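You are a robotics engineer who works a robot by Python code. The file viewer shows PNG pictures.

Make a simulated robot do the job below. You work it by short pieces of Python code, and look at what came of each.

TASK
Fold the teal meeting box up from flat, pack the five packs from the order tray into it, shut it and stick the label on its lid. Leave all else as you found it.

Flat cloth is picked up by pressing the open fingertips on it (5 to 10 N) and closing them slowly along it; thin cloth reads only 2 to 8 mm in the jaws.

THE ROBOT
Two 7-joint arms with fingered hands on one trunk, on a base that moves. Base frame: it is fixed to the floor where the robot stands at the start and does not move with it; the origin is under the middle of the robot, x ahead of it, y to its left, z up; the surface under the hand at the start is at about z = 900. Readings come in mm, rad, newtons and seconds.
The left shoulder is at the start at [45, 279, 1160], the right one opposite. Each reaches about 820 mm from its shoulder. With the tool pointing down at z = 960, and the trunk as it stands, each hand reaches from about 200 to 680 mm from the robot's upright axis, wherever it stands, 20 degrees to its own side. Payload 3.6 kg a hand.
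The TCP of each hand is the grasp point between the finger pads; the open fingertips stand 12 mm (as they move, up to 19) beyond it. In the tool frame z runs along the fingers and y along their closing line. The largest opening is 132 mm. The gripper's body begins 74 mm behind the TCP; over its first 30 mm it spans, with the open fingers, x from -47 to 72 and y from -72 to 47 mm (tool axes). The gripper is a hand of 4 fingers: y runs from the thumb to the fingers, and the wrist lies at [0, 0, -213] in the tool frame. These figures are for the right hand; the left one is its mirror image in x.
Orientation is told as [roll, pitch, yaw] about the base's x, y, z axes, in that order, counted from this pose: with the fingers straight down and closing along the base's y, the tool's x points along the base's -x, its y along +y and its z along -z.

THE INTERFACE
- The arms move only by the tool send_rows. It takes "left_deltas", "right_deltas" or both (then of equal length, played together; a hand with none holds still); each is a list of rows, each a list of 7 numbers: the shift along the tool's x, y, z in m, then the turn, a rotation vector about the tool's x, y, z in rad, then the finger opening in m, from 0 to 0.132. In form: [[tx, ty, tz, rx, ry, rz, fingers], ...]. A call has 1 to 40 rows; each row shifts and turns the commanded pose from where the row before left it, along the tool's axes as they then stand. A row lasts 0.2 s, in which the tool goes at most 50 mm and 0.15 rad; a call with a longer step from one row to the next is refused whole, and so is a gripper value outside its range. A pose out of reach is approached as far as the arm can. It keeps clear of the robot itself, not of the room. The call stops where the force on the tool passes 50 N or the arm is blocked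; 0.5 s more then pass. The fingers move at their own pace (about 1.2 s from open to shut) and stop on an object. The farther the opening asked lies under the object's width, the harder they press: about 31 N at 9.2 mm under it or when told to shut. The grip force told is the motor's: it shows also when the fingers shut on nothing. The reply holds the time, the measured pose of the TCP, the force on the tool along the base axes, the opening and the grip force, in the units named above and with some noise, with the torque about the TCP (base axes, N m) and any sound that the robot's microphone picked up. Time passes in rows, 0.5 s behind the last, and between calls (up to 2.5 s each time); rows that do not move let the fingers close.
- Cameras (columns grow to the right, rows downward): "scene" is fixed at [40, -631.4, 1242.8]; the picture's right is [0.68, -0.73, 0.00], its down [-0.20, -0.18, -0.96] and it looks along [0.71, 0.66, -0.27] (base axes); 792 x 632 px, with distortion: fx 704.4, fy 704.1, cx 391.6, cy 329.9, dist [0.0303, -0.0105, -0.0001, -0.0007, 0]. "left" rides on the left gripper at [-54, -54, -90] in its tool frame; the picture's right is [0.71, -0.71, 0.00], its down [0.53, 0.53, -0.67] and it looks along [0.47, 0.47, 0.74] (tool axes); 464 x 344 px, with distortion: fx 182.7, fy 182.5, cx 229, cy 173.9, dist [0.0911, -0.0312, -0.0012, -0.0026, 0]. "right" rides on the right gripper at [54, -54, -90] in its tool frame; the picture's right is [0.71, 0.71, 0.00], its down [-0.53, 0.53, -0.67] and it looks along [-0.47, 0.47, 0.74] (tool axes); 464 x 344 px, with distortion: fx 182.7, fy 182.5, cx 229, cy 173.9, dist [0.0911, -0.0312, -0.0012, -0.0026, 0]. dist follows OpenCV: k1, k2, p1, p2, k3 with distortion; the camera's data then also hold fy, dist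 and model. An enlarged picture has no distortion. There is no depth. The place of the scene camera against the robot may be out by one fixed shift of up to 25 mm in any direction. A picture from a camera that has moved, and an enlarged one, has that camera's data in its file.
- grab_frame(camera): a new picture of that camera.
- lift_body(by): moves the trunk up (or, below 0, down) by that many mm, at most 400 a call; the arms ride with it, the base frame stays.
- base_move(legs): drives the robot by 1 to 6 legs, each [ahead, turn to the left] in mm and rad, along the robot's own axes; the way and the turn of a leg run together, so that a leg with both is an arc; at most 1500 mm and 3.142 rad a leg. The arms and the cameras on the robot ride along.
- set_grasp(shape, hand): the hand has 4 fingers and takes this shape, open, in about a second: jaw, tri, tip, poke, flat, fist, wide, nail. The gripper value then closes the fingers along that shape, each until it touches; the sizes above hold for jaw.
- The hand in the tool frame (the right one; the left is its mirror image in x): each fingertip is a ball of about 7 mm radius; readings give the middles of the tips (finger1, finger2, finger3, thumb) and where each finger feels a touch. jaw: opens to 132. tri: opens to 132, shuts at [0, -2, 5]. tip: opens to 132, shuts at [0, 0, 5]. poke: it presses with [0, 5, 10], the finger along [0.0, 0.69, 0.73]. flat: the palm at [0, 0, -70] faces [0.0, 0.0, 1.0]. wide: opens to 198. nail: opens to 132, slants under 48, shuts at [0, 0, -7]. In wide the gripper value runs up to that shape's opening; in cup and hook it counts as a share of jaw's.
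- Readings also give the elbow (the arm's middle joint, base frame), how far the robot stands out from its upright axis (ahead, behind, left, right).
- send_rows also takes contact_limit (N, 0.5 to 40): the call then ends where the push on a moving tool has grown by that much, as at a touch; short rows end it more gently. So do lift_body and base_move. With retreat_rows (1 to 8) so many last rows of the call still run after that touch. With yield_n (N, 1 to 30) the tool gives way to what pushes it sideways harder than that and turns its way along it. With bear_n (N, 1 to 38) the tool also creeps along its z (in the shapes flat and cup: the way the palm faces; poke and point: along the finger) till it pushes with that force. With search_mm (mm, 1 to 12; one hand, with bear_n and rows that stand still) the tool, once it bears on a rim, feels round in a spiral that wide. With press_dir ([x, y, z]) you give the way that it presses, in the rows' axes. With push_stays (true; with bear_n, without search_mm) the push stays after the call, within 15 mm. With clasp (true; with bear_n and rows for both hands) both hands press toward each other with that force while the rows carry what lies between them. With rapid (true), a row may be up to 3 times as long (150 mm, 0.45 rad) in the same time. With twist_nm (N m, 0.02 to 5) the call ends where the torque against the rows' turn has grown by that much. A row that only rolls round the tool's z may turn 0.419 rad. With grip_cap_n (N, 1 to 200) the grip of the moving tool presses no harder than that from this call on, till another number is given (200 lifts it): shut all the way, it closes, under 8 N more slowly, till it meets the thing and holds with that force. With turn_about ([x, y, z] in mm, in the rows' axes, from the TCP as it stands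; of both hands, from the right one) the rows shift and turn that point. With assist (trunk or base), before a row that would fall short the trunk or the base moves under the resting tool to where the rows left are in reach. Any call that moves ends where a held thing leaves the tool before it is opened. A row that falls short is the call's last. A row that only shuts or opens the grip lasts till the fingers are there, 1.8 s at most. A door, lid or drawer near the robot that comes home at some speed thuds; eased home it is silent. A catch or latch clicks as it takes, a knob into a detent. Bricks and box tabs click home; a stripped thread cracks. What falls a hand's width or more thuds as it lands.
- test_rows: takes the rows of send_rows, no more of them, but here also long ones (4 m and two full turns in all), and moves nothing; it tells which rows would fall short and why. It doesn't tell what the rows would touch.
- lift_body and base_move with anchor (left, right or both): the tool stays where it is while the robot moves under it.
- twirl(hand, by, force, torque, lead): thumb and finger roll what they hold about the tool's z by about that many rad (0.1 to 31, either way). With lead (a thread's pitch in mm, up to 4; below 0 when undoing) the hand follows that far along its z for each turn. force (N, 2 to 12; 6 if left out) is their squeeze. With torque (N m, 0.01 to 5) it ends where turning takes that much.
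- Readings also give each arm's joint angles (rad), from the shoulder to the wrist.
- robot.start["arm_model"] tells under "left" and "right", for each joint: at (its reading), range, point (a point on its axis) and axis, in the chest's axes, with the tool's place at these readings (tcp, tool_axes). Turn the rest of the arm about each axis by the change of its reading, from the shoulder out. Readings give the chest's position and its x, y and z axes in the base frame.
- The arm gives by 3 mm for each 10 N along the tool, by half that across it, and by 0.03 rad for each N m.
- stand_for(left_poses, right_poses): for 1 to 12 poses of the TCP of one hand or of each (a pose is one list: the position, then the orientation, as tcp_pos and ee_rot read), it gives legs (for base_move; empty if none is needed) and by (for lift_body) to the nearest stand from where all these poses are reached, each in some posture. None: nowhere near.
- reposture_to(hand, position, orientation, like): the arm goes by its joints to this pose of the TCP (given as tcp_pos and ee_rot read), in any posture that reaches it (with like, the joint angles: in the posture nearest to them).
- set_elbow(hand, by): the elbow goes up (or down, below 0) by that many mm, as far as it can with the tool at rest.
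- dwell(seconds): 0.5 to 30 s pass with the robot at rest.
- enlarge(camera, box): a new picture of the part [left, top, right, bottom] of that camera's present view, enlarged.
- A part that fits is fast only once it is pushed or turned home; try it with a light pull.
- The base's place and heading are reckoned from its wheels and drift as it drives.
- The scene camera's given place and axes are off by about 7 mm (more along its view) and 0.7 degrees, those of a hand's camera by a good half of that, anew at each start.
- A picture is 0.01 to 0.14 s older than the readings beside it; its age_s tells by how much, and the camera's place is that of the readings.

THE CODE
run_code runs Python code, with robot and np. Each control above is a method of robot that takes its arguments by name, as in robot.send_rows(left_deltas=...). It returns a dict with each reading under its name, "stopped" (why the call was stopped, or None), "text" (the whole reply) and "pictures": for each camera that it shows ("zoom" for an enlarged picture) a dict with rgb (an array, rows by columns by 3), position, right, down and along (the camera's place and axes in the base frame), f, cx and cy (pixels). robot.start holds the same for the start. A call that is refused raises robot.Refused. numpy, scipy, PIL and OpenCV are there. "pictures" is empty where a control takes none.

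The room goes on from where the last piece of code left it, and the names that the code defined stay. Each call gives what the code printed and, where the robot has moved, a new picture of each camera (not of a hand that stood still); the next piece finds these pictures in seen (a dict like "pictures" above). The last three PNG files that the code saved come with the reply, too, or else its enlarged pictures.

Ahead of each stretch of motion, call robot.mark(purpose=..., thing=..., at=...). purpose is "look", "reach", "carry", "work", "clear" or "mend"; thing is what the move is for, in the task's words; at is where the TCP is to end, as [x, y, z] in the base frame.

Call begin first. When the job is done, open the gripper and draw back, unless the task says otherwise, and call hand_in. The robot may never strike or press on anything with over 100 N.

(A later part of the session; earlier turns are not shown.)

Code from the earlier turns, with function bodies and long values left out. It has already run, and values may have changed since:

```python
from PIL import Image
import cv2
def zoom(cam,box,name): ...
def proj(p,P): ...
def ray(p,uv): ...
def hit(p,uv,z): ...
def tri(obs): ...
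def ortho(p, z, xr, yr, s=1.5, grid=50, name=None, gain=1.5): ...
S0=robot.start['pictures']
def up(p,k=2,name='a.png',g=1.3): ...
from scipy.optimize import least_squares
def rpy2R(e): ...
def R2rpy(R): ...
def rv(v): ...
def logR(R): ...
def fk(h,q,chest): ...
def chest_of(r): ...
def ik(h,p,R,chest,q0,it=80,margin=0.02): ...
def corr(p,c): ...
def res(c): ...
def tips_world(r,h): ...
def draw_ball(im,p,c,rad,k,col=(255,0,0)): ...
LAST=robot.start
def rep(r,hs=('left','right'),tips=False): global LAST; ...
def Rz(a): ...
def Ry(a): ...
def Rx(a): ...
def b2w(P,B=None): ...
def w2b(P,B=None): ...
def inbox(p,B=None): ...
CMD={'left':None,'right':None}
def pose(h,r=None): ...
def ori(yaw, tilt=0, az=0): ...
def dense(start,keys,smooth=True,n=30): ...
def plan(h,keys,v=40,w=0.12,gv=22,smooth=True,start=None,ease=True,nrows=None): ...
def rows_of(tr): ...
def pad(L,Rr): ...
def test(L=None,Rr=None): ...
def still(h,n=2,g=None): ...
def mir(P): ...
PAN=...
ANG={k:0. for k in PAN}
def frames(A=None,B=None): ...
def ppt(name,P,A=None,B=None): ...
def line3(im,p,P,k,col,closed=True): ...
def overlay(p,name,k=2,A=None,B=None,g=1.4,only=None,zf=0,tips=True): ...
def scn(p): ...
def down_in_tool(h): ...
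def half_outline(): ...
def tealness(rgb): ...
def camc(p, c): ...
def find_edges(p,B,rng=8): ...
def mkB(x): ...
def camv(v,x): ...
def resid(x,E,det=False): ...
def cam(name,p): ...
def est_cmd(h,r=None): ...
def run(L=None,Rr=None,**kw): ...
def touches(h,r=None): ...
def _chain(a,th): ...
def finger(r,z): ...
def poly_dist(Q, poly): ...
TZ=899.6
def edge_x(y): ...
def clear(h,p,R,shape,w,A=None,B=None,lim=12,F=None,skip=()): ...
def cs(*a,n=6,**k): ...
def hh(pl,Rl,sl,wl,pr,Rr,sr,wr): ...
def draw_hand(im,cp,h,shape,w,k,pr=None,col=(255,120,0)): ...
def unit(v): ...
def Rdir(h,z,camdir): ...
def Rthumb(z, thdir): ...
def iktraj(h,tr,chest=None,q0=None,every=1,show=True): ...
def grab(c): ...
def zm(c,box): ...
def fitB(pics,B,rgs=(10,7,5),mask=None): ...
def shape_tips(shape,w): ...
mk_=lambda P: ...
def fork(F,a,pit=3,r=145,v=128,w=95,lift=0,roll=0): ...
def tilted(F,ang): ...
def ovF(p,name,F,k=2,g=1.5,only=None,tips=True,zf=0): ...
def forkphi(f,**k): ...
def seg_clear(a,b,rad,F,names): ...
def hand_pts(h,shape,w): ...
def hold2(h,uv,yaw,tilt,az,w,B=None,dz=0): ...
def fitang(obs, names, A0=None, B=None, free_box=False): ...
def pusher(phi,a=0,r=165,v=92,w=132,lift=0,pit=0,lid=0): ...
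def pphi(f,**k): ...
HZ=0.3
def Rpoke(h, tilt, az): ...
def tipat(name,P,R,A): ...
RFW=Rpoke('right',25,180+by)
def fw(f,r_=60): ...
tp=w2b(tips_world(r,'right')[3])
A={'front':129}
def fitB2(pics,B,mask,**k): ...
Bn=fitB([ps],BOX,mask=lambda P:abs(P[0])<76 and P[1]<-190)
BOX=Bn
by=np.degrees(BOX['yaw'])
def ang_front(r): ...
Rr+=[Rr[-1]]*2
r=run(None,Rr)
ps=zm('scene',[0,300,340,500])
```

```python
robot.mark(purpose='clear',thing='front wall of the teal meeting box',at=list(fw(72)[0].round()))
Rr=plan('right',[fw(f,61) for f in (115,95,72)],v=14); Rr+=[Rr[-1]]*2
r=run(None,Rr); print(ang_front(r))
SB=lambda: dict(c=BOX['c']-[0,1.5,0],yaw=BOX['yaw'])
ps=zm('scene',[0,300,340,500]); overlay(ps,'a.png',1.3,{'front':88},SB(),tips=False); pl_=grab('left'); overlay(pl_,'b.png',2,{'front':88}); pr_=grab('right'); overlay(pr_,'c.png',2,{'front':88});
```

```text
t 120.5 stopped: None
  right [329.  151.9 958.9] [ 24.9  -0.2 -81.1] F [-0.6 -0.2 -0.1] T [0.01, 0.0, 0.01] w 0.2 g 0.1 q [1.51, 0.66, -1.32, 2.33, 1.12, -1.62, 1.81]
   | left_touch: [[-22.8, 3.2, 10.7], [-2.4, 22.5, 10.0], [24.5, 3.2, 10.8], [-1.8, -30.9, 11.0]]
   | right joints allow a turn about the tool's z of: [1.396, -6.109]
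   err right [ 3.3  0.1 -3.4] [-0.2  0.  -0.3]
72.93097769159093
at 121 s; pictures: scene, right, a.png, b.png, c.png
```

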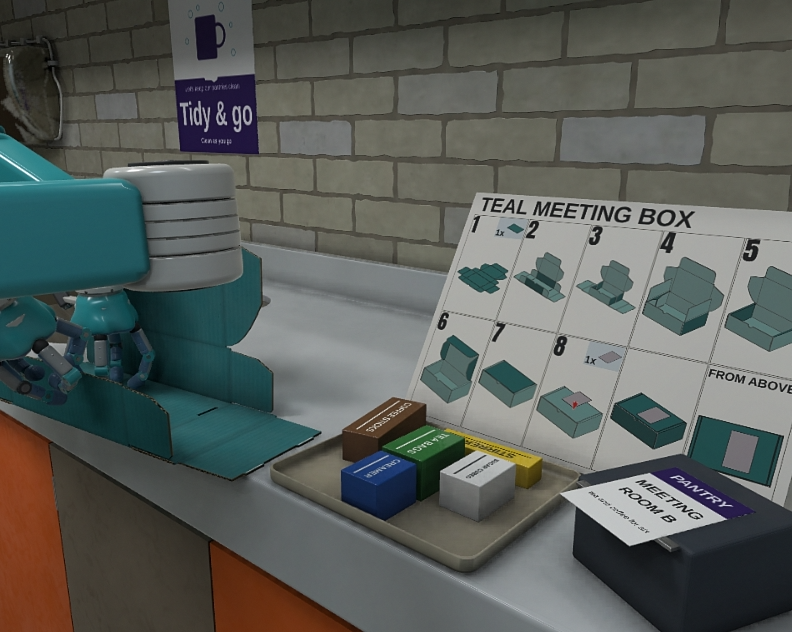

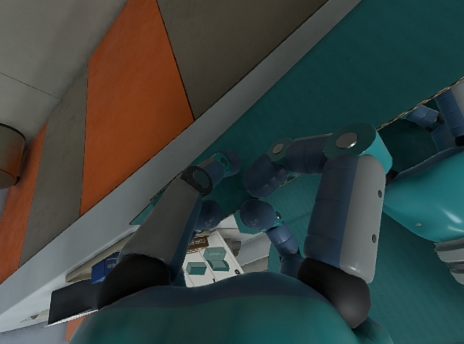

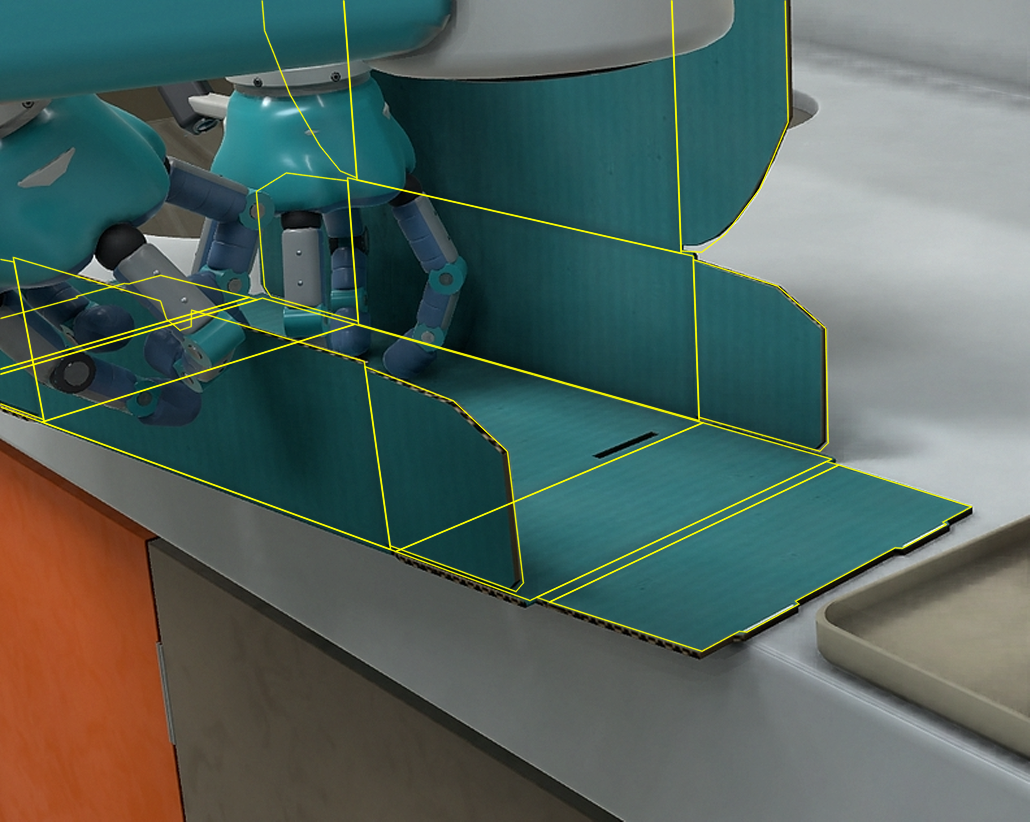

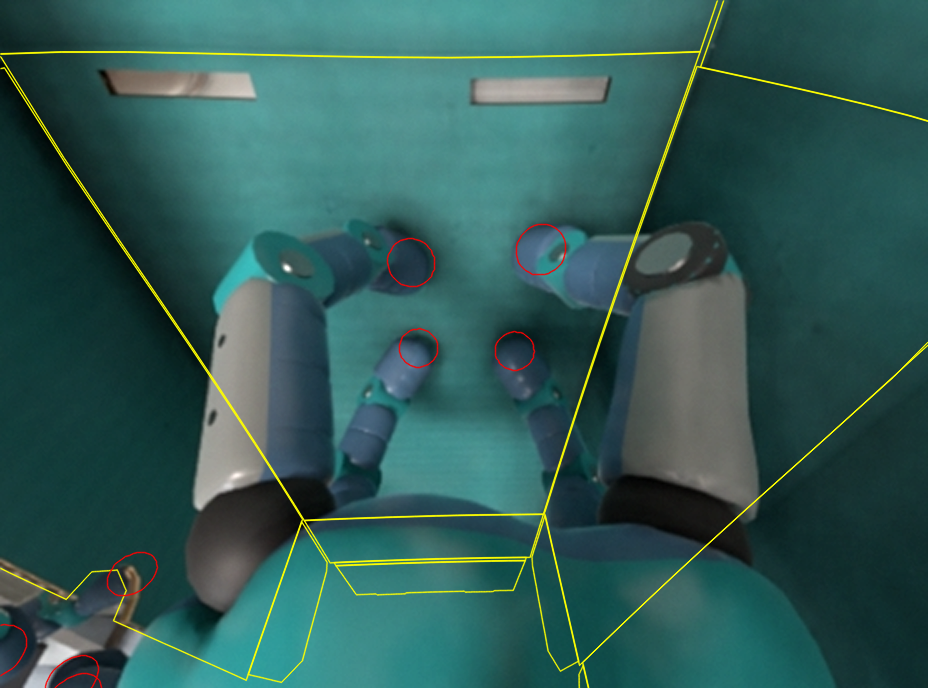

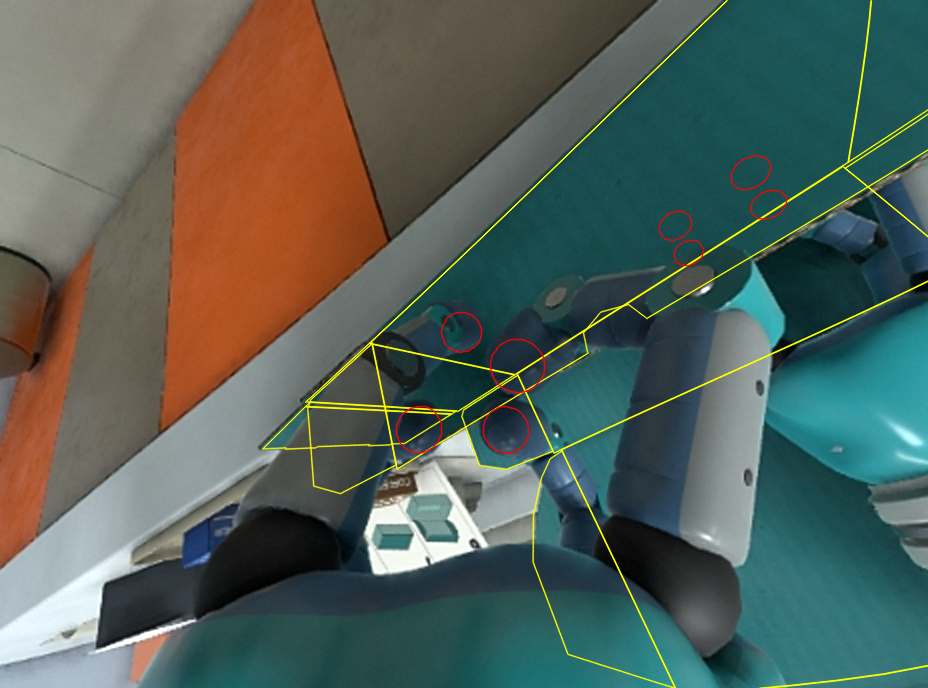

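```python
ANG['front']=88
pT=zm('scene',[320,385,560,577]); up(pT,1.4,'a.png',1.3)
pT2=zm('right',[70,215,240,342]); up(pT2,2.2,'b.png',1.5)
up(cam('right',S0['right']),1,'c.png'); im=cv2.resize(S0['right']['rgb'][0:130,0:180],None,fx=6,fy=6,interpolation=cv2.INTER_CUBIC); Image.fromarray(np.clip(im*1.4,0,255).astype(np.uint8)).save('c.png')
```

```text
at 121 s; pictures: a.png, b.png, c.png
```

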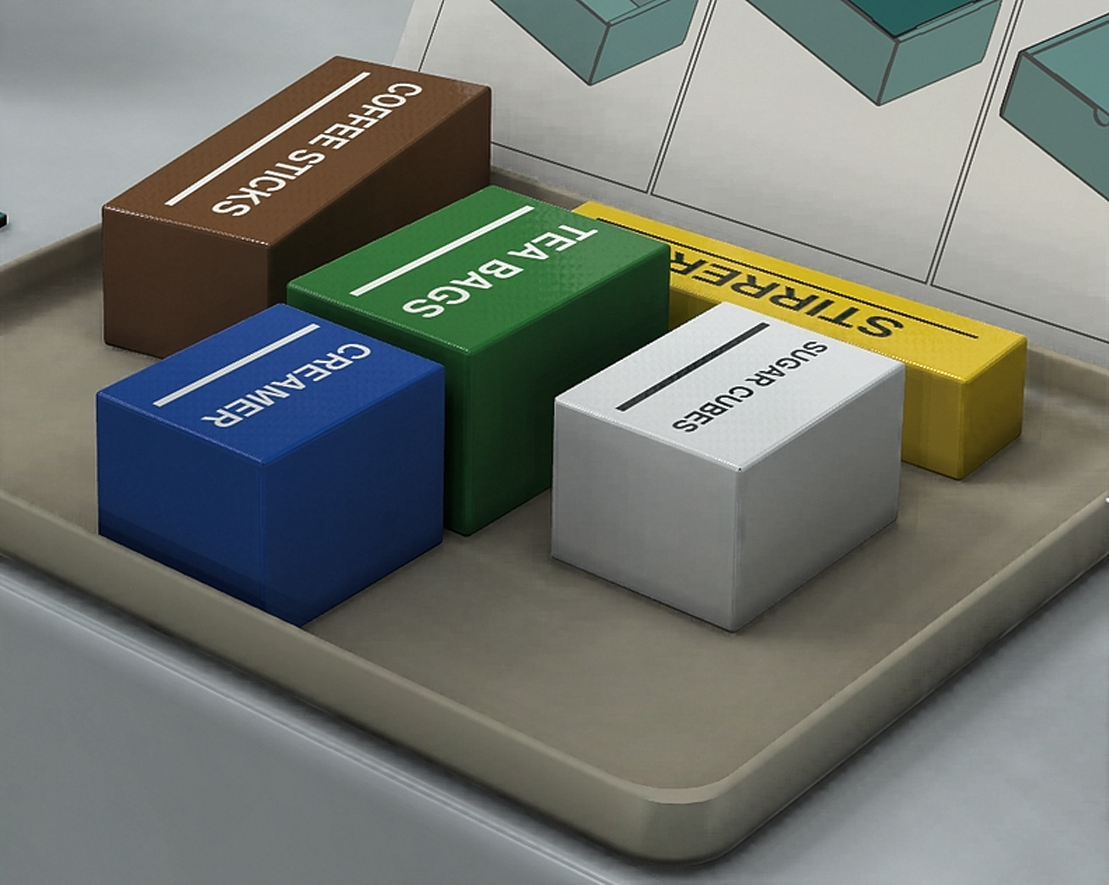

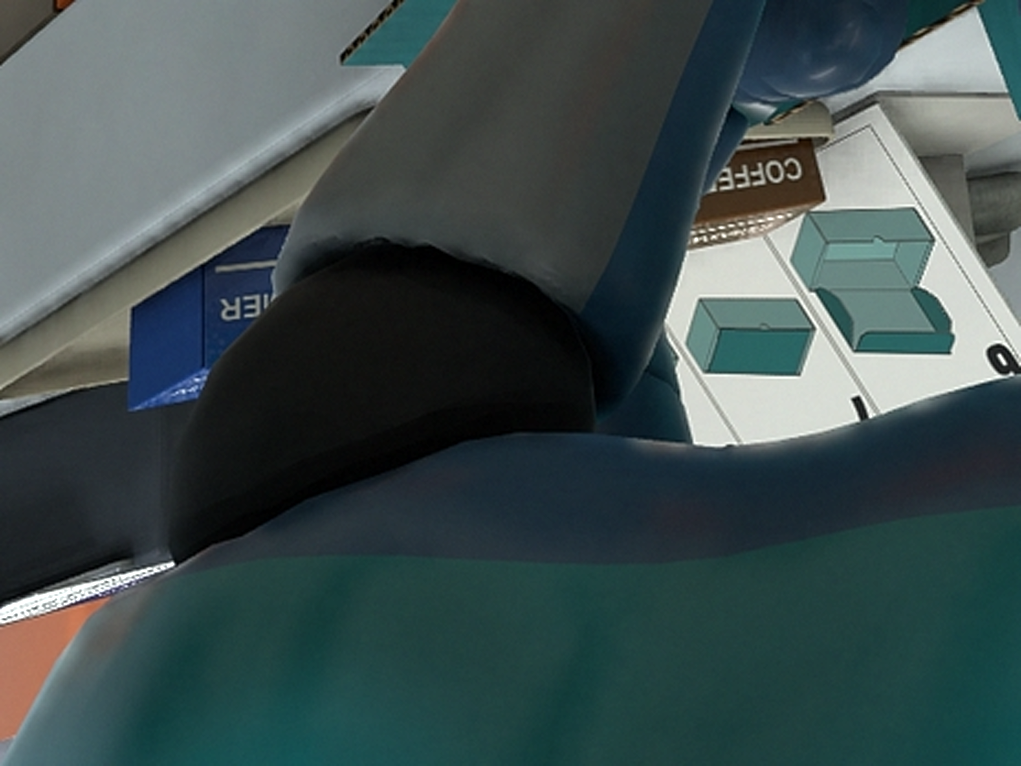

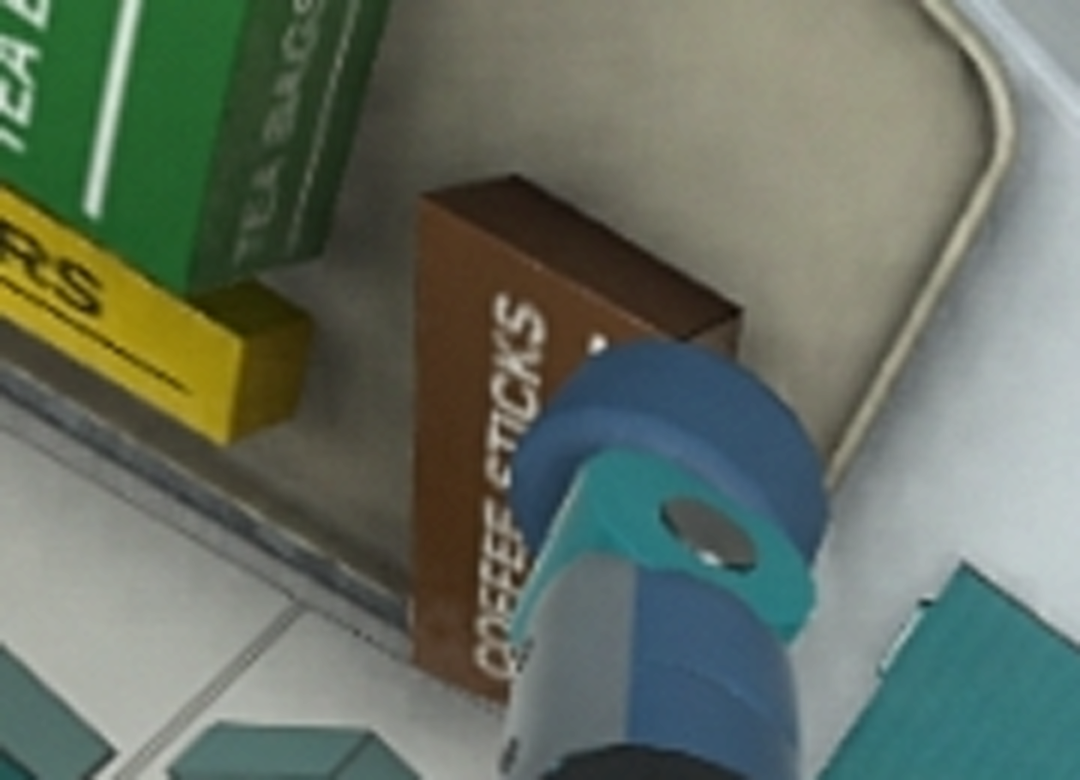

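```python
def cub_pt(c,s): return np.array([c[0],c[1],ZT])+Rz(c[2])@np.array([s[0]*c[3]/2,s[1]*c[4]/2,s[2]*c[5]])
ZT=902.6
CL={'coffee':[((-1,1,1),(102,207)),((-1,-1,1),(267,245)),((1,-1,1),(490,86)),((1,1,1),(337,55)),((-1,1,0),(105,344))],
'tea':[((-1,1,1),(287,283)),((-1,-1,1),(467,352)),((1,-1,1),(669,243)),((1,1,1),(492,185)),((-1,-1,0),(466,536))],
'creamer':[((-1,1,1),(96,393)),((-1,-1,1),(262,462)),((1,-1,1),(445,363)),((1,1,1),(281,303)),((1,-1,0),(442,542))],
'sugar':[((-1,1,1),(555,397)),((-1,-1,1),(739,471)),((1,-1,1),(905,363)),((1,1,1),(724,302)),((-1,1,0),(552,558)),((-1,-1,0),(735,632)),((1,-1,0),(896,522))],
'stirrers':[((-1,-1,1),(964,381)),((1,-1,1),(1027,337)),((1,1,1),(587,201)),((-1,-1,0),(959,481)),((1,-1,0),(1019,436))]}
PACK={}
for n,cl in CL.items():
    f=lambda c: np.concatenate([(proj(pT,cub_pt(c,s))+0.5)*1.4-0.5-uv for s,uv in cl])
    s=least_squares(f,[550,-200,0,60,50,45]); PACK[n]=s.x; print(n,s.x[:2],round(np.degrees(s.x[2]),1),s.x[3:],np.abs(f(s.x)).max().round(1))
def obst(h,p,R,shape,w,skip=()):
    S,lab=hand_pts(h,shape,w); W=S[:,:3]@R.T+p; best=(999,)
    for n,c in PACK.items():
        if n in skip: continue
        Q=(W-[c[0],c[1],ZT+c[5]/2])@Rz(c[2]); d=np.linalg.norm(np.maximum(np.abs(Q)-c[3:]/2,0),axis=1)-S[:,3]; i=d.argmin()
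        if d[i]<best[0]: best=(round(d[i]),lab[i],n)
    return best
def Rb(tilt,az,yawoff=0): return ori(az+by+90+yawoff,tilt,az+by)
def ear(name,f,R,r_=60,z=38):
    sg=-1 if name[2]=='R' else 1; su=-1 if name[1]=='F' else 1
    return tipat(name,(su*(77+z),sg*(114.3+r_),-10),R,{name:f}),R
A={}
for nm in ('eFR','eBR'):
  for f,tl,z in ((0,50,36),(30,50,38),(60,45,42),(90,38,46),(115,33,48),(131,30,48)):
    k=ear(nm,f,Rb(tl,270),z=z); A[nm]=f
    print(nm,f,k[0],cs('right',*k,'poke',0,A,n=5),obst('right',*k,'poke',0),hh(*pose('left'),'jaw',50,*k,'poke',0))
  A[nm]=90
```

```text
coffee [ 568.6 -124.8] 14.3 [111.   43.8  34.4] 0.4
tea [ 534.  -210.6] 2.5 [70.  49.  41.5] 0.8
creamer [ 466.4 -214.2] 2.9 [55.1 43.9 40.1] 1.0
sugar [ 536.1 -276.1] 2.2 [59.2 44.6 35.5] 2.4
stirrers [ 599.2 -238.6] 4.1 [ 27.  115.9  23.4] 1.2
eFR 0 [370.6  16.4 941.3] th.D-eFR:-0 th.tip-eFR:0 (99, 'wrist', 'creamer') (188, 'f2.M', 'f2.D')
eFR 30 [400.9  24.8 944.4] th.tip-eFR:-0 th.D-eFR:2 (90, 'palm', 'coffee') (177, 'f2.M', 'f2.D')
eFR 60 [422.8  47.4 949.7] th.tip-eFR:0 th.D-eFR:4 (100, 'palm', 'coffee') (149, 'palm', 'f2.M')
eFR 90 [430.6  78.3 954.7] th.tip-eFR:0 th.D-eFR:5 (133, 'palm', 'coffee') (110, 'palm', 'f2.M')
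eFR 115 [424.5 104.3 957. ] f1.M-eFR:-3 th.tip-eFR:0 f1.M-front:4 (163, 'cam', 'coffee') (79, 'palm', 'f2.M')
eFR 131 [415.2 118.7 957. ] f1.D-eFR:-6 f1.M-front:-0 th.tip-eFR:0 (183, 'cam', 'coffee') (65, 'palm', 'f2.M')
eBR 0 [544.7  47.6 941.3] th.D-eBR:-0 th.tip-eBR:0 f2.M-fR:8 (29, 'cam', 'coffee') (175, 'f3.M', 'f2.D')
eBR 30 [513.4  44.9 944.4] th.tip-eBR:-0 th.D-eBR:2 (41, 'cam', 'coffee') (169, 'palm', 'f2.M')
eBR 60 [485.   58.5 949.7] th.tip-eBR:-0 th.D-eBR:4 (76, 'cam', 'coffee') (142, 'palm', 'f2.M')
eBR 90 [467.   84.8 954.7] th.tip-eBR:0 th.D-eBR:5 f3.M-fR:8 (115, 'cam', 'coffee') (106, 'palm', 'f2.M')
eBR 115 [463.6 111.3 957. ] f3.M-fR:-5 f3.M-eBR:-3 f1.M-eFR:-1 th.tip-eBR:0 f3.M-back:5 (143, 'cam', 'coffee') (74, 'palm', 'f2.M')
eBR 131 [467.4 128.  957. ] f3.P-fR:-9 f3.P-lid:-9 f3.D-eBR:-6 th.tip-eBR:-0 f3.M-back:1 (159, 'cam', 'coffee') (55, 'palm', 'f2.M')
at 121 s; pictures: none, as the robot has not moved
```

```python
def minclr(h,k,shape,w,A,allow):
    c=[x for x in clear(h,k[0],k[1],shape,w,A,lim=25) if not (x[1] in ('th.tip','th.D') and x[2] in allow)]
    return c[0] if c else (25,'','')
import itertools
def clear(h,p,R,shape,w,A=None,B=None,lim=12,F=None,skip=()):
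    S,lab=hand_pts(h,shape,w); W=S[:,:3]@R.T+p; out=[]; F=F or frames(A,B)
    for n,(par,hp,ax,poly) in PAN.items():
        if n in skip: continue
        Rn,t=F[n]; Q=(W-t)@Rn; d2=np.maximum(poly_dist(Q[:,:2],poly),0); dz=np.maximum(np.abs(Q[:,2]+1.5)-1.5,0)
        d=np.hypot(d2,dz)-S[:,3]; seenl=set()
        for i in np.argsort(d):
            if d[i]>lim or len(seenl)>=4: break
            if lab[i] not in seenl: seenl.add(lab[i]); out.append((round(float(d[i]),1),lab[i],n))
    dx=np.maximum(edge_x(W[:,1])-W[:,0],0); dz=W[:,2]-TZ; d=np.where(dz>0,np.hypot(dx,dz),np.where(dx>0,dx,dz))-S[:,3]; i=np.argmin(d)
    if d[i]<lim: out.append((round(float(d[i]),1),lab[i],'table'))
    return sorted(out)
for nm,other,oa in (('eFR','eBR',0),('eFR','eBR',90),('eBR','eFR',0),('eBR','eFR',90)):
    A={nm:131,other:oa}; out=[]
    for tl,az,z,r_ in itertools.product((20,30,40,50,60),(230,245,260,275,290,305),(40,50),(60,64)):
        k=ear(nm,131,Rb(tl,az),r_,z); out.append((minclr('right',k,'poke',0,A,(nm,)),tl,az,z,r_))
    print(nm,oa); [print('  ',o) for o in sorted(out,key=lambda o:-o[0][0])[:5]]
```

```text
eFR 0
   ((8.9, 'f1.D', 'eFR'), 30, 305, 50, 60)
   ((8.9, 'f1.D', 'eFR'), 30, 305, 50, 64)
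   ((7.0, 'f1.D', 'eFR'), 60, 290, 40, 60)
   ((7.0, 'f1.D', 'eFR'), 60, 290, 40, 64)
   ((7.0, 'f1.D', 'eFR'), 60, 290, 50, 60)
eFR 90
   ((5.6, 'f1.D', 'eFR'), 20, 305, 50, 64)
   ((5.5, 'f1.D', 'eFR'), 20, 305, 50, 60)
   ((5.1, 'f1.D', 'eFR'), 50, 290, 50, 60)
   ((5.1, 'f1.D', 'eFR'), 50, 290, 50, 64)
   ((4.9, 'th.M', 'eBR'), 30, 305, 50, 60)
eBR 0
   ((11.9, 'f3.D', 'eBR'), 30, 230, 50, 60)
   ((11.9, 'f3.D', 'eBR'), 30, 230, 50, 64)
   ((9.5, 'cam', 'eFR'), 40, 230, 50, 64)
   ((8.6, 'f3.D', 'eBR'), 20, 230, 50, 60)
   ((8.6, 'f3.D', 'eBR'), 20, 230, 50, 64)
eBR 90
   ((8.6, 'f3.D', 'eBR'), 20, 230, 50, 60)
   ((8.6, 'f3.D', 'eBR'), 20, 230, 50, 64)
   ((5.7, 'th.M', 'eFR'), 50, 245, 50, 60)
   ((5.3, 'th.M', 'eFR'), 40, 245, 40, 60)
   ((5.2, 'f3.M', 'fR'), 40, 245, 50, 60)
at 121 s; pictures: none, as the robot has not moved
```

```python
def earpose(nm,f,off=0):
    m=-1 if nm[2]=='R' else 1
    if nm[1]=='F': tl=np.interp(f,[0,60,131],[48,44,36]); az=np.interp(f,[0,60,131],[270,278,302])
    else: tl=np.interp(f,[0,60,131],[52,50,45]); az=np.interp(f,[0,60,131],[270,262,243])
    if m==1: az=360-az
    z=np.interp(f,[0,60,131],[34,40,49]); R=Rb(tl,az); su=-1 if nm[1]=='F' else 1
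    return tipat(nm,(su*(77+z),m*(114.3+60),-10-off),R,{nm:f}),R
def ear_angle(h,nm,r=None):
    r=r or LAST; wall='front' if nm[1]=='F' else 'back'; Rw,t=frames()[wall]; q=(tips_world(r,h)[3]-t)@Rw
    a,b=abs(q[1])-114.3,q[2]-HZ
    return np.degrees(np.arctan2(b,a))+np.degrees(np.arcsin(10.3/np.hypot(a,b)))
def chk(h,tr,shape,A=None,lim=6,skip=()):
    out=[]
    for i,k in enumerate(tr):
        c=clear(h,k[0],k[1],shape,k[2],A,lim=lim,skip=skip); o=obst(h,k[0],k[1],shape,k[2])
        if c: out.append('%d:%s-%s %.0f'%(i,c[0][1],c[0][2],c[0][0]))
        if o[0]<15: out.append('%d:%s'%(i,o))
    print('rows',len(tr)-1,'; '.join(out))
robot.mark(purpose='reach',thing='front right ear of the teal meeting box',at=list(earpose('eFR',0,12)[0].round()))
pr,Rr_=CMD['right']
k0=earpose('eFR',0,14)
mid=(b2w([-116,-115,52]),Rb(36,225))
Rr=plan('right',[(b2w([-116,-60,54]),Rb(28,192)),mid,k0],v=25,w=0.13); chk('right',Rr,'poke'); t=test(None,Rr)
R2=plan('right',[earpose('eFR',f) for f in (0,15,30,45,60,75,90,105,122)],v=10,start=Rr[-1]); test(None,Rr+R2[1:]);
```

```text
rows 14 0:f2.D-front 5; 1:f2.D-front 5; 7:f3.M-eFR 6; 8:f3.M-eFR 0; 9:f3.M-eFR -3; 10:f3.M-eFR -8; 11:f3.D-eFR -8; 12:f3.D-eFR -8; 13:f3.D-eFR -3; 14:f3.D-eFR 1
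every row is in reach
right fingertips at the last pose, as now bent (base frame): [[340.0, -9.0, 957.0], [357.0, 7.0, 971.0], [378.0, -2.0, 957.0], [355.0, 18.0, 936.0]]
every row is in reach
right fingertips at the last pose, as now bent (base frame): [[417.0, 86.0, 979.0], [423.0, 110.0, 990.0], [447.0, 111.0, 979.0], [420.0, 114.0, 953.0]]
at 121 s; pictures: scene
```

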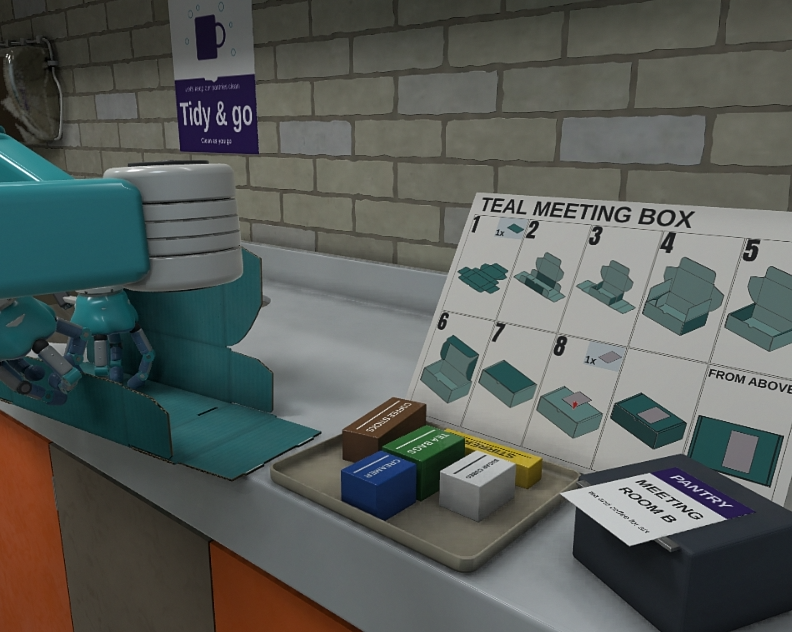

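```python
k0=earpose('eFR',0,14)
Rr=plan('right',[(b2w([-122,-75,54]),Rb(28,192)),(b2w([-128,-150,50]),Rb(38,228)),(k0[0]+Rz(BOX['yaw'])@np.array([-8,-12,2]),Rb(46,262)),k0],v=25,w=0.13); chk('right',Rr,'poke')
R2=plan('right',[earpose('eFR',f) for f in (0,15,30,45,60,75,90,105,120)],v=10,start=Rr[-1]); t=test(None,Rr+R2[1:])
if 'every row' in t['text']:
    r=run(None,Rr)
    robot.mark(purpose='work',thing='front right ear of the teal meeting box',at=list(earpose('eFR',131)[0].round()))
    R2=plan('right',[earpose('eFR',f) for f in (0,15,30,45,60,75,90,105,120)],v=10); R2+=[R2[-1]]
    r=run(None,R2,tips=True); a=ear_angle('right','eFR'); print(a)
    overlay(zm('scene',[0,300,340,500]),'a.png',1.3,{'eFR':a},SB(),tips=False); overlay(grab('right'),'c.png',2,{'eFR':a})
```

```text
rows 14 0:f2.D-front 5; 1:f2.D-front 6; 14:f3.D-eFR 1
right hand would fall short: row 4, 5, 6, 7, 8, 9, 10, 11, 12 (row 4: joint 4, 6 at its end (1 is at the shoulder); short by 17.0 mm and 0.122 rad; another posture of the arm reaches the last pose; with assist the robot looks for a place from which the rows are in reach)
right fingertips at the last pose, as now bent (base frame): [[417.0, 84.0, 978.0], [424.0, 108.0, 989.0], [448.0, 108.0, 978.0], [421.0, 112.0, 952.0]]
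at 121 s; pictures: scene
```

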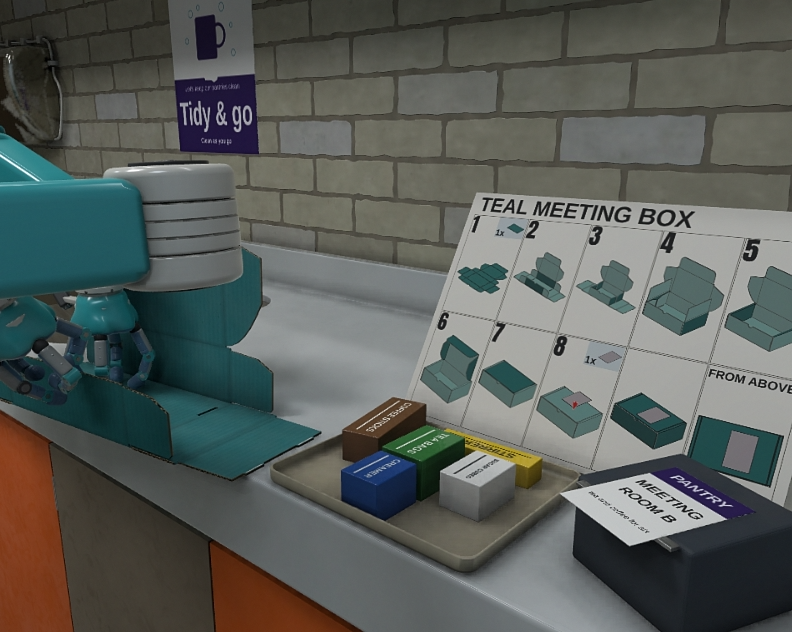

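```python
k0=earpose('eFR',0,14)
def Rby(yaw,tilt,az): return ori(yaw+by,tilt,az+by)
Rr=plan('right',[(b2w([-112,-80,68]),Rby(-62,14,215)),(b2w([-112,-150,70]),Rby(-22,26,268)),(k0[0]+Rz(BOX['yaw'])@np.array([-4,-14,8]),Rb(44,270)),k0],v=25,w=0.13); chk('right',Rr,'poke')
R2=plan('right',[earpose('eFR',f) for f in (0,15,30,45,60,75,90,105,120)],v=10,start=Rr[-1]); t=test(None,Rr+R2[1:])
if 'every row' in t['text']:
    r=run(None,Rr)
    robot.mark(purpose='work',thing='front right ear of the teal meeting box',at=list(earpose('eFR',131)[0].round()))
    R2=plan('right',[earpose('eFR',f) for f in (0,15,30,45,60,75,90,105,120)],v=10); R2+=[R2[-1]]
    r=run(None,R2,tips=True); a=ear_angle('right','eFR'); print(a)
    overlay(zm('scene',[0,300,340,500]),'a.png',1.3,{'eFR':a},SB(),tips=False); overlay(grab('right'),'c.png',2,{'eFR':a})
```

```text
rows 16 0:f2.D-front 5; 9:f3.D-eFR 6; 10:f3.D-eFR 5; 16:f3.D-eFR 1
every row is in reach
right fingertips at the last pose, as now bent (base frame): [[417.0, 84.0, 978.0], [424.0, 109.0, 989.0], [448.0, 108.0, 978.0], [421.0, 112.0, 952.0]]
t 124.2 stopped: None
  right [355.3  14.3 937. ] [48.3 -0.1 10.1] F [ 0.9 -0.8 -0.6] T [0.03, 0.0, -0.01] w 0.2 g 0.1 q [0.85, 1.3, -0.94, 1.96, 2.19, -1.03, -1.2]
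   | left_touch: [[-23.4, 3.5, 9.9], [-1.9, 23.2, 10.1], [23.9, 2.9, 10.9], [-1.8, -31.0, 11.4]]
   | right joints allow a turn about the tool's z of: [4.712, -1.92]
   err right [-1.6  0.3 -2. ] [ 0.3 -0.  -0. ]
t 128.0 stopped: None
  right [424.7 110.5 958.6] [36.7 -0.2 38.4] F [ 0.3 -1.4  0.4] T [-0.04, 0.03, -0.04] w 0.2 g 0.1 q [1.26, 0.78, -1.07, 1.44, 2.05, -1.48, -1.37]
    tips [[20.2, 0.0, -26.2], [0.2, 18.8, -27.0], [-18.6, -0.6, -26.8], [-0.3, 1.0, 5.2]]
   | left_touch: [[-23.5, 2.2, 10.8], [-2.3, 23.4, 9.7], [24.1, 2.7, 11.4], [-1.9, -30.8, 11.0]]
   | right_touch: [-, -, -, [0.4, 4.9, 9.5]]
   | right joints allow a turn about the tool's z of: [4.887, -1.745]
   err right [0.7 0.9 2.3] [-0.3 -0.5 -0. ]
119.98076388827572
at 128 s; pictures: scene, right, a.png, c.png
```

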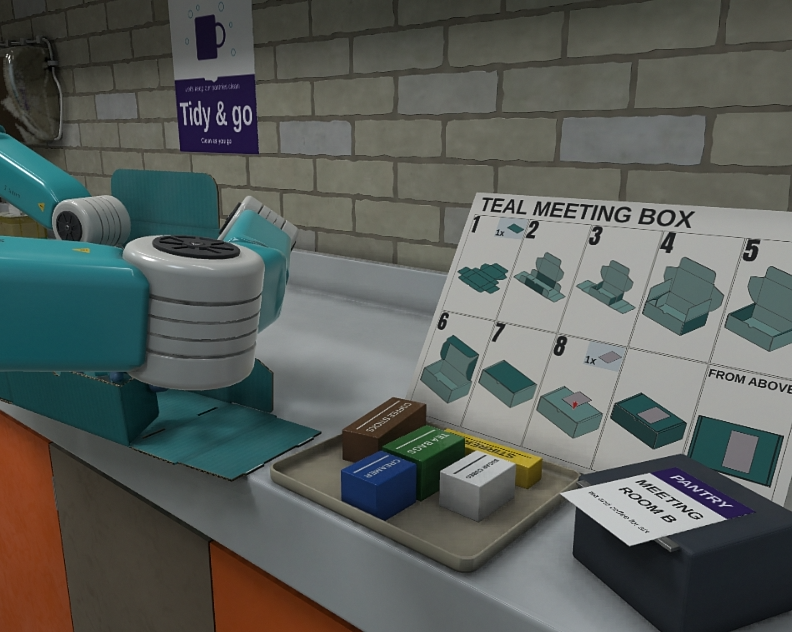

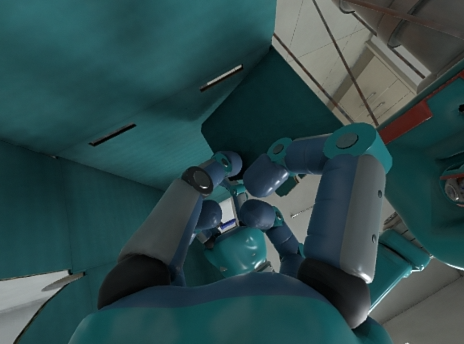

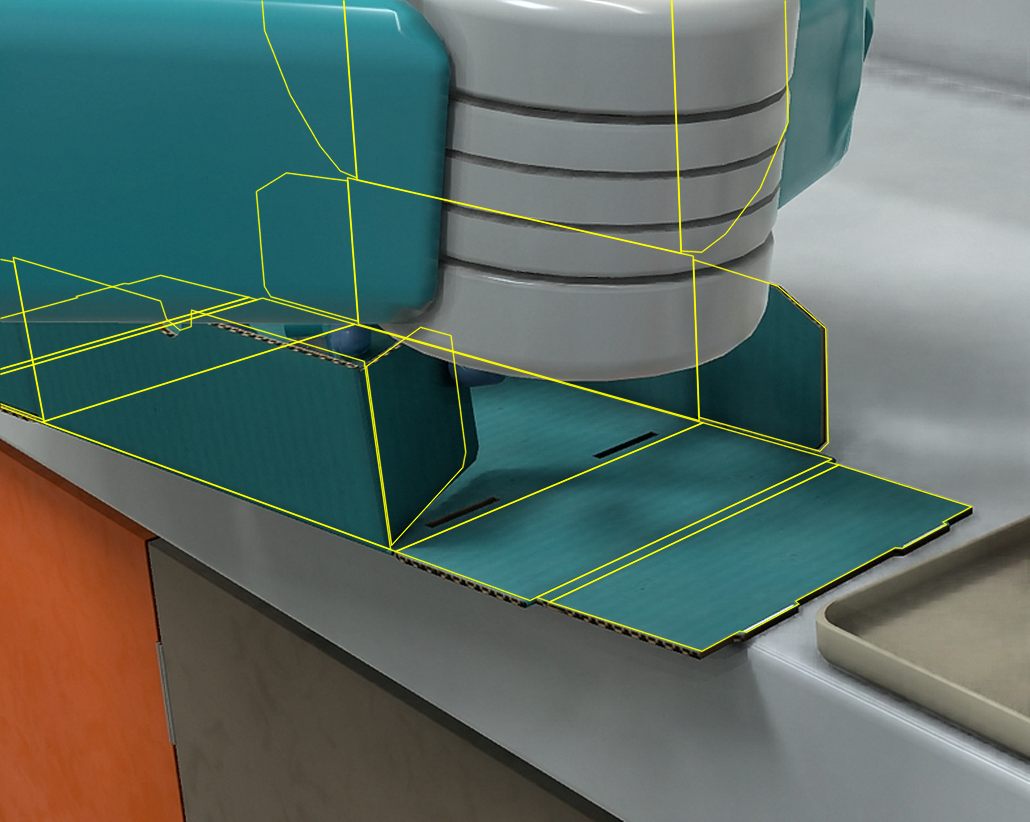

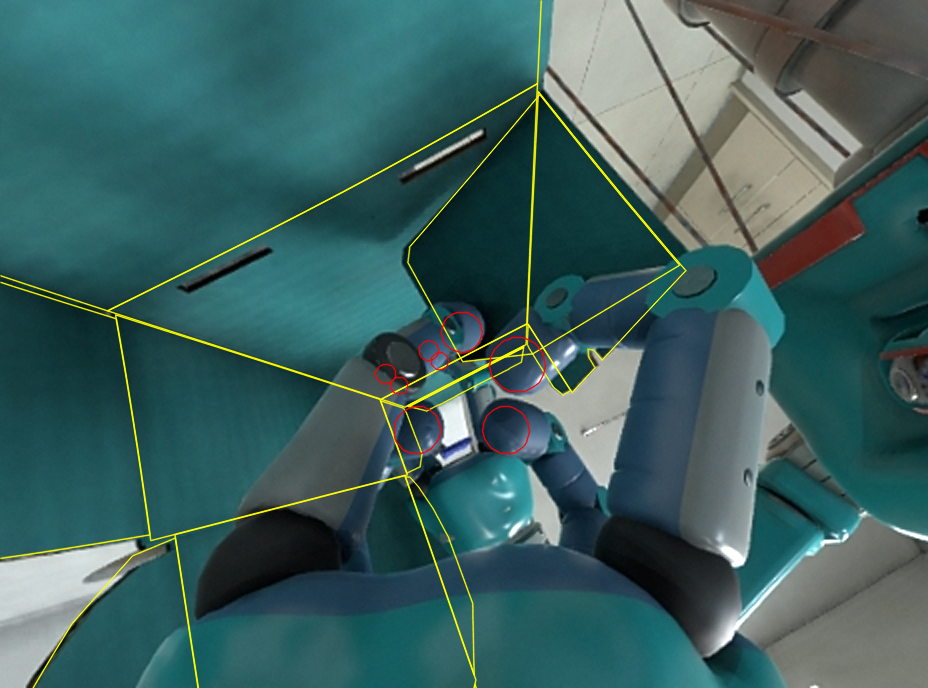

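```python
R2=plan('right',[earpose('eFR',131)],v=6); R2+=[R2[-1]]*2
r=run(None,R2,quiet=True); print(ear_angle('right','eFR'))
ANG['eFR']=90
k0=earpose('eBR',0,12); robot.mark(purpose='reach',thing='back right ear of the teal meeting box',at=list(k0[0].round()))
Rr=plan('right',[earpose('eFR',105),earpose('eFR',82,6),(b2w([25,-185,48]),Rb(48,272)),(b2w([72,-212,42]),Rb(52,270)),(k0[0]+Rz(BOX['yaw'])@np.array([2,-22,2]),Rb(52,270)),k0],v=20); chk('right',Rr,'poke')
R2=plan('right',[earpose('eBR',f) for f in (0,15,30,45,60,75,90,105,120)],v=10,start=Rr[-1]); t=test(None,Rr+R2[1:])
if 'every row' in t['text']:
    r=run(None,Rr)
    overlay(zm('scene',[0,300,340,500]),'a.png',1.3,None,SB(),tips=False); overlay(grab('right'),'c.png',2)
```

```text
129.31366394494697
rows 13 0:th.M-eFR -8; 1:th.M-eFR -7; 2:th.D-eFR -8; 3:th.tip-eFR 5; 10:(6, 'cam', 'coffee'); 11:(6, 'cam', 'coffee'); 13:f1.D-eBR 3
every row is in reach
right fingertips at the last pose, as now bent (base frame): [[438.0, 102.0, 974.0], [461.0, 110.0, 987.0], [476.0, 93.0, 974.0], [463.0, 120.0, 951.0]]
t 131.9 stopped: None
  right [555.6  48.9 938.9] [52.1  0.1 10.3] F [-0.2 -0.1  0.1] T [-0.02, 0.0, 0.03] w 0.2 g 0.1 q [1.2, 0.67, -0.96, 0.79, 2.19, -1.45, -1.54]
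   | left_touch: [[-23.9, 3.8, 9.9], [-2.2, 22.9, 10.2], [24.3, 3.2, 10.9], [-1.8, -31.4, 11.0]]
   | right joints allow a turn about the tool's z of: [4.712, -1.396]
   err right [-0.9 -0.7  0.2] [0.1 0.1 0.2]
at 132 s; pictures: scene, right, a.png, c.png
```

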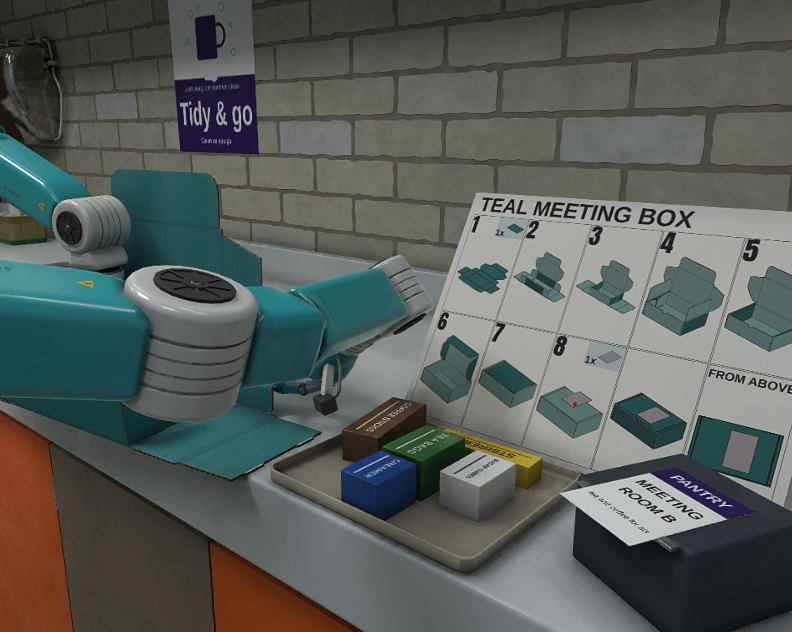

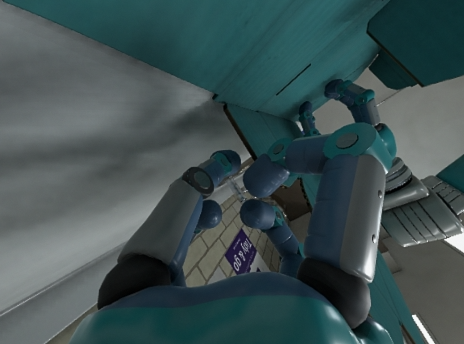

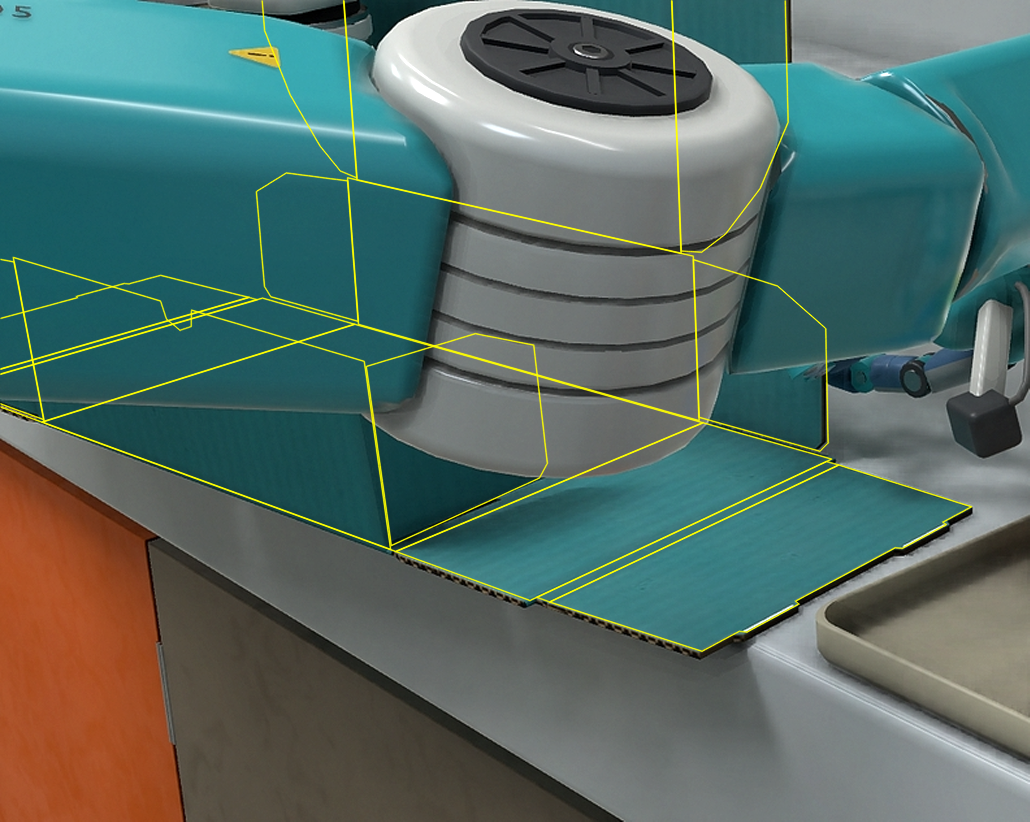

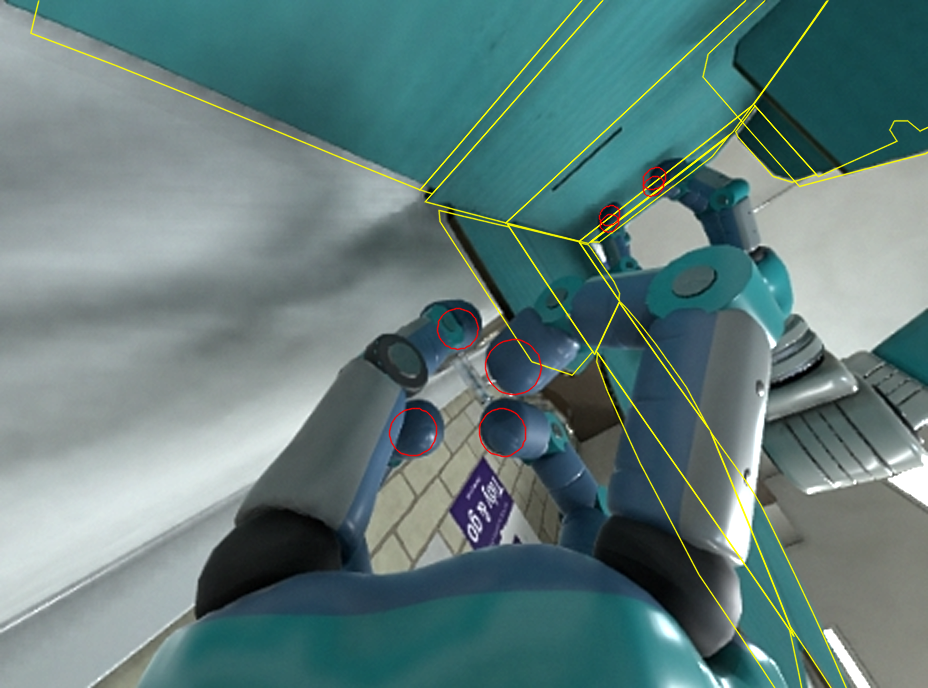

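```python
robot.mark(purpose='work',thing='back right ear of the teal meeting box',at=list(earpose('eBR',131)[0].round()))
R2=plan('right',[earpose('eBR',f) for f in (0,15,30,45,60,75,90,105,118,128)],v=10); R2+=[R2[-1]]*2
r=run(None,R2,tips=True); a=ear_angle('right','eBR'); print(a)
overlay(zm('scene',[0,150,420,500]),'a.png',1.3,{'eBR':a},SB(),tips=False); overlay(grab('right'),'c.png',2,{'eBR':a});
```

```text
t 135.6 stopped: None
  right [464.8 125.7 956.3] [ 45.2   0.  -16. ] F [-0.2 -0.8 -0.6] T [-0.01, 0.0, 0.01] w 0.2 g 0.0 q [1.21, 1.02, -1.19, 1.85, 1.71, -0.73, -0.34]
    tips [[20.2, 0.0, -26.2], [0.2, 18.8, -27.0], [-18.6, -0.6, -26.8], [-0.5, 0.1, 4.7]]
   | left_touch: [[-22.5, 3.2, 10.1], [-1.6, 22.5, 9.6], [23.7, 3.2, 11.4], [-1.4, -30.6, 10.1]]
   | right_touch: [-, -, -, [-4.5, 1.1, 13.1]]
   | right joints allow a turn about the tool's z of: [4.189, -2.618]
   err right [ 0.3  1.5 -0.3] [-0.  0.  0.]
128.41768610243338
at 136 s; pictures: scene, right, a.png, c.png
```

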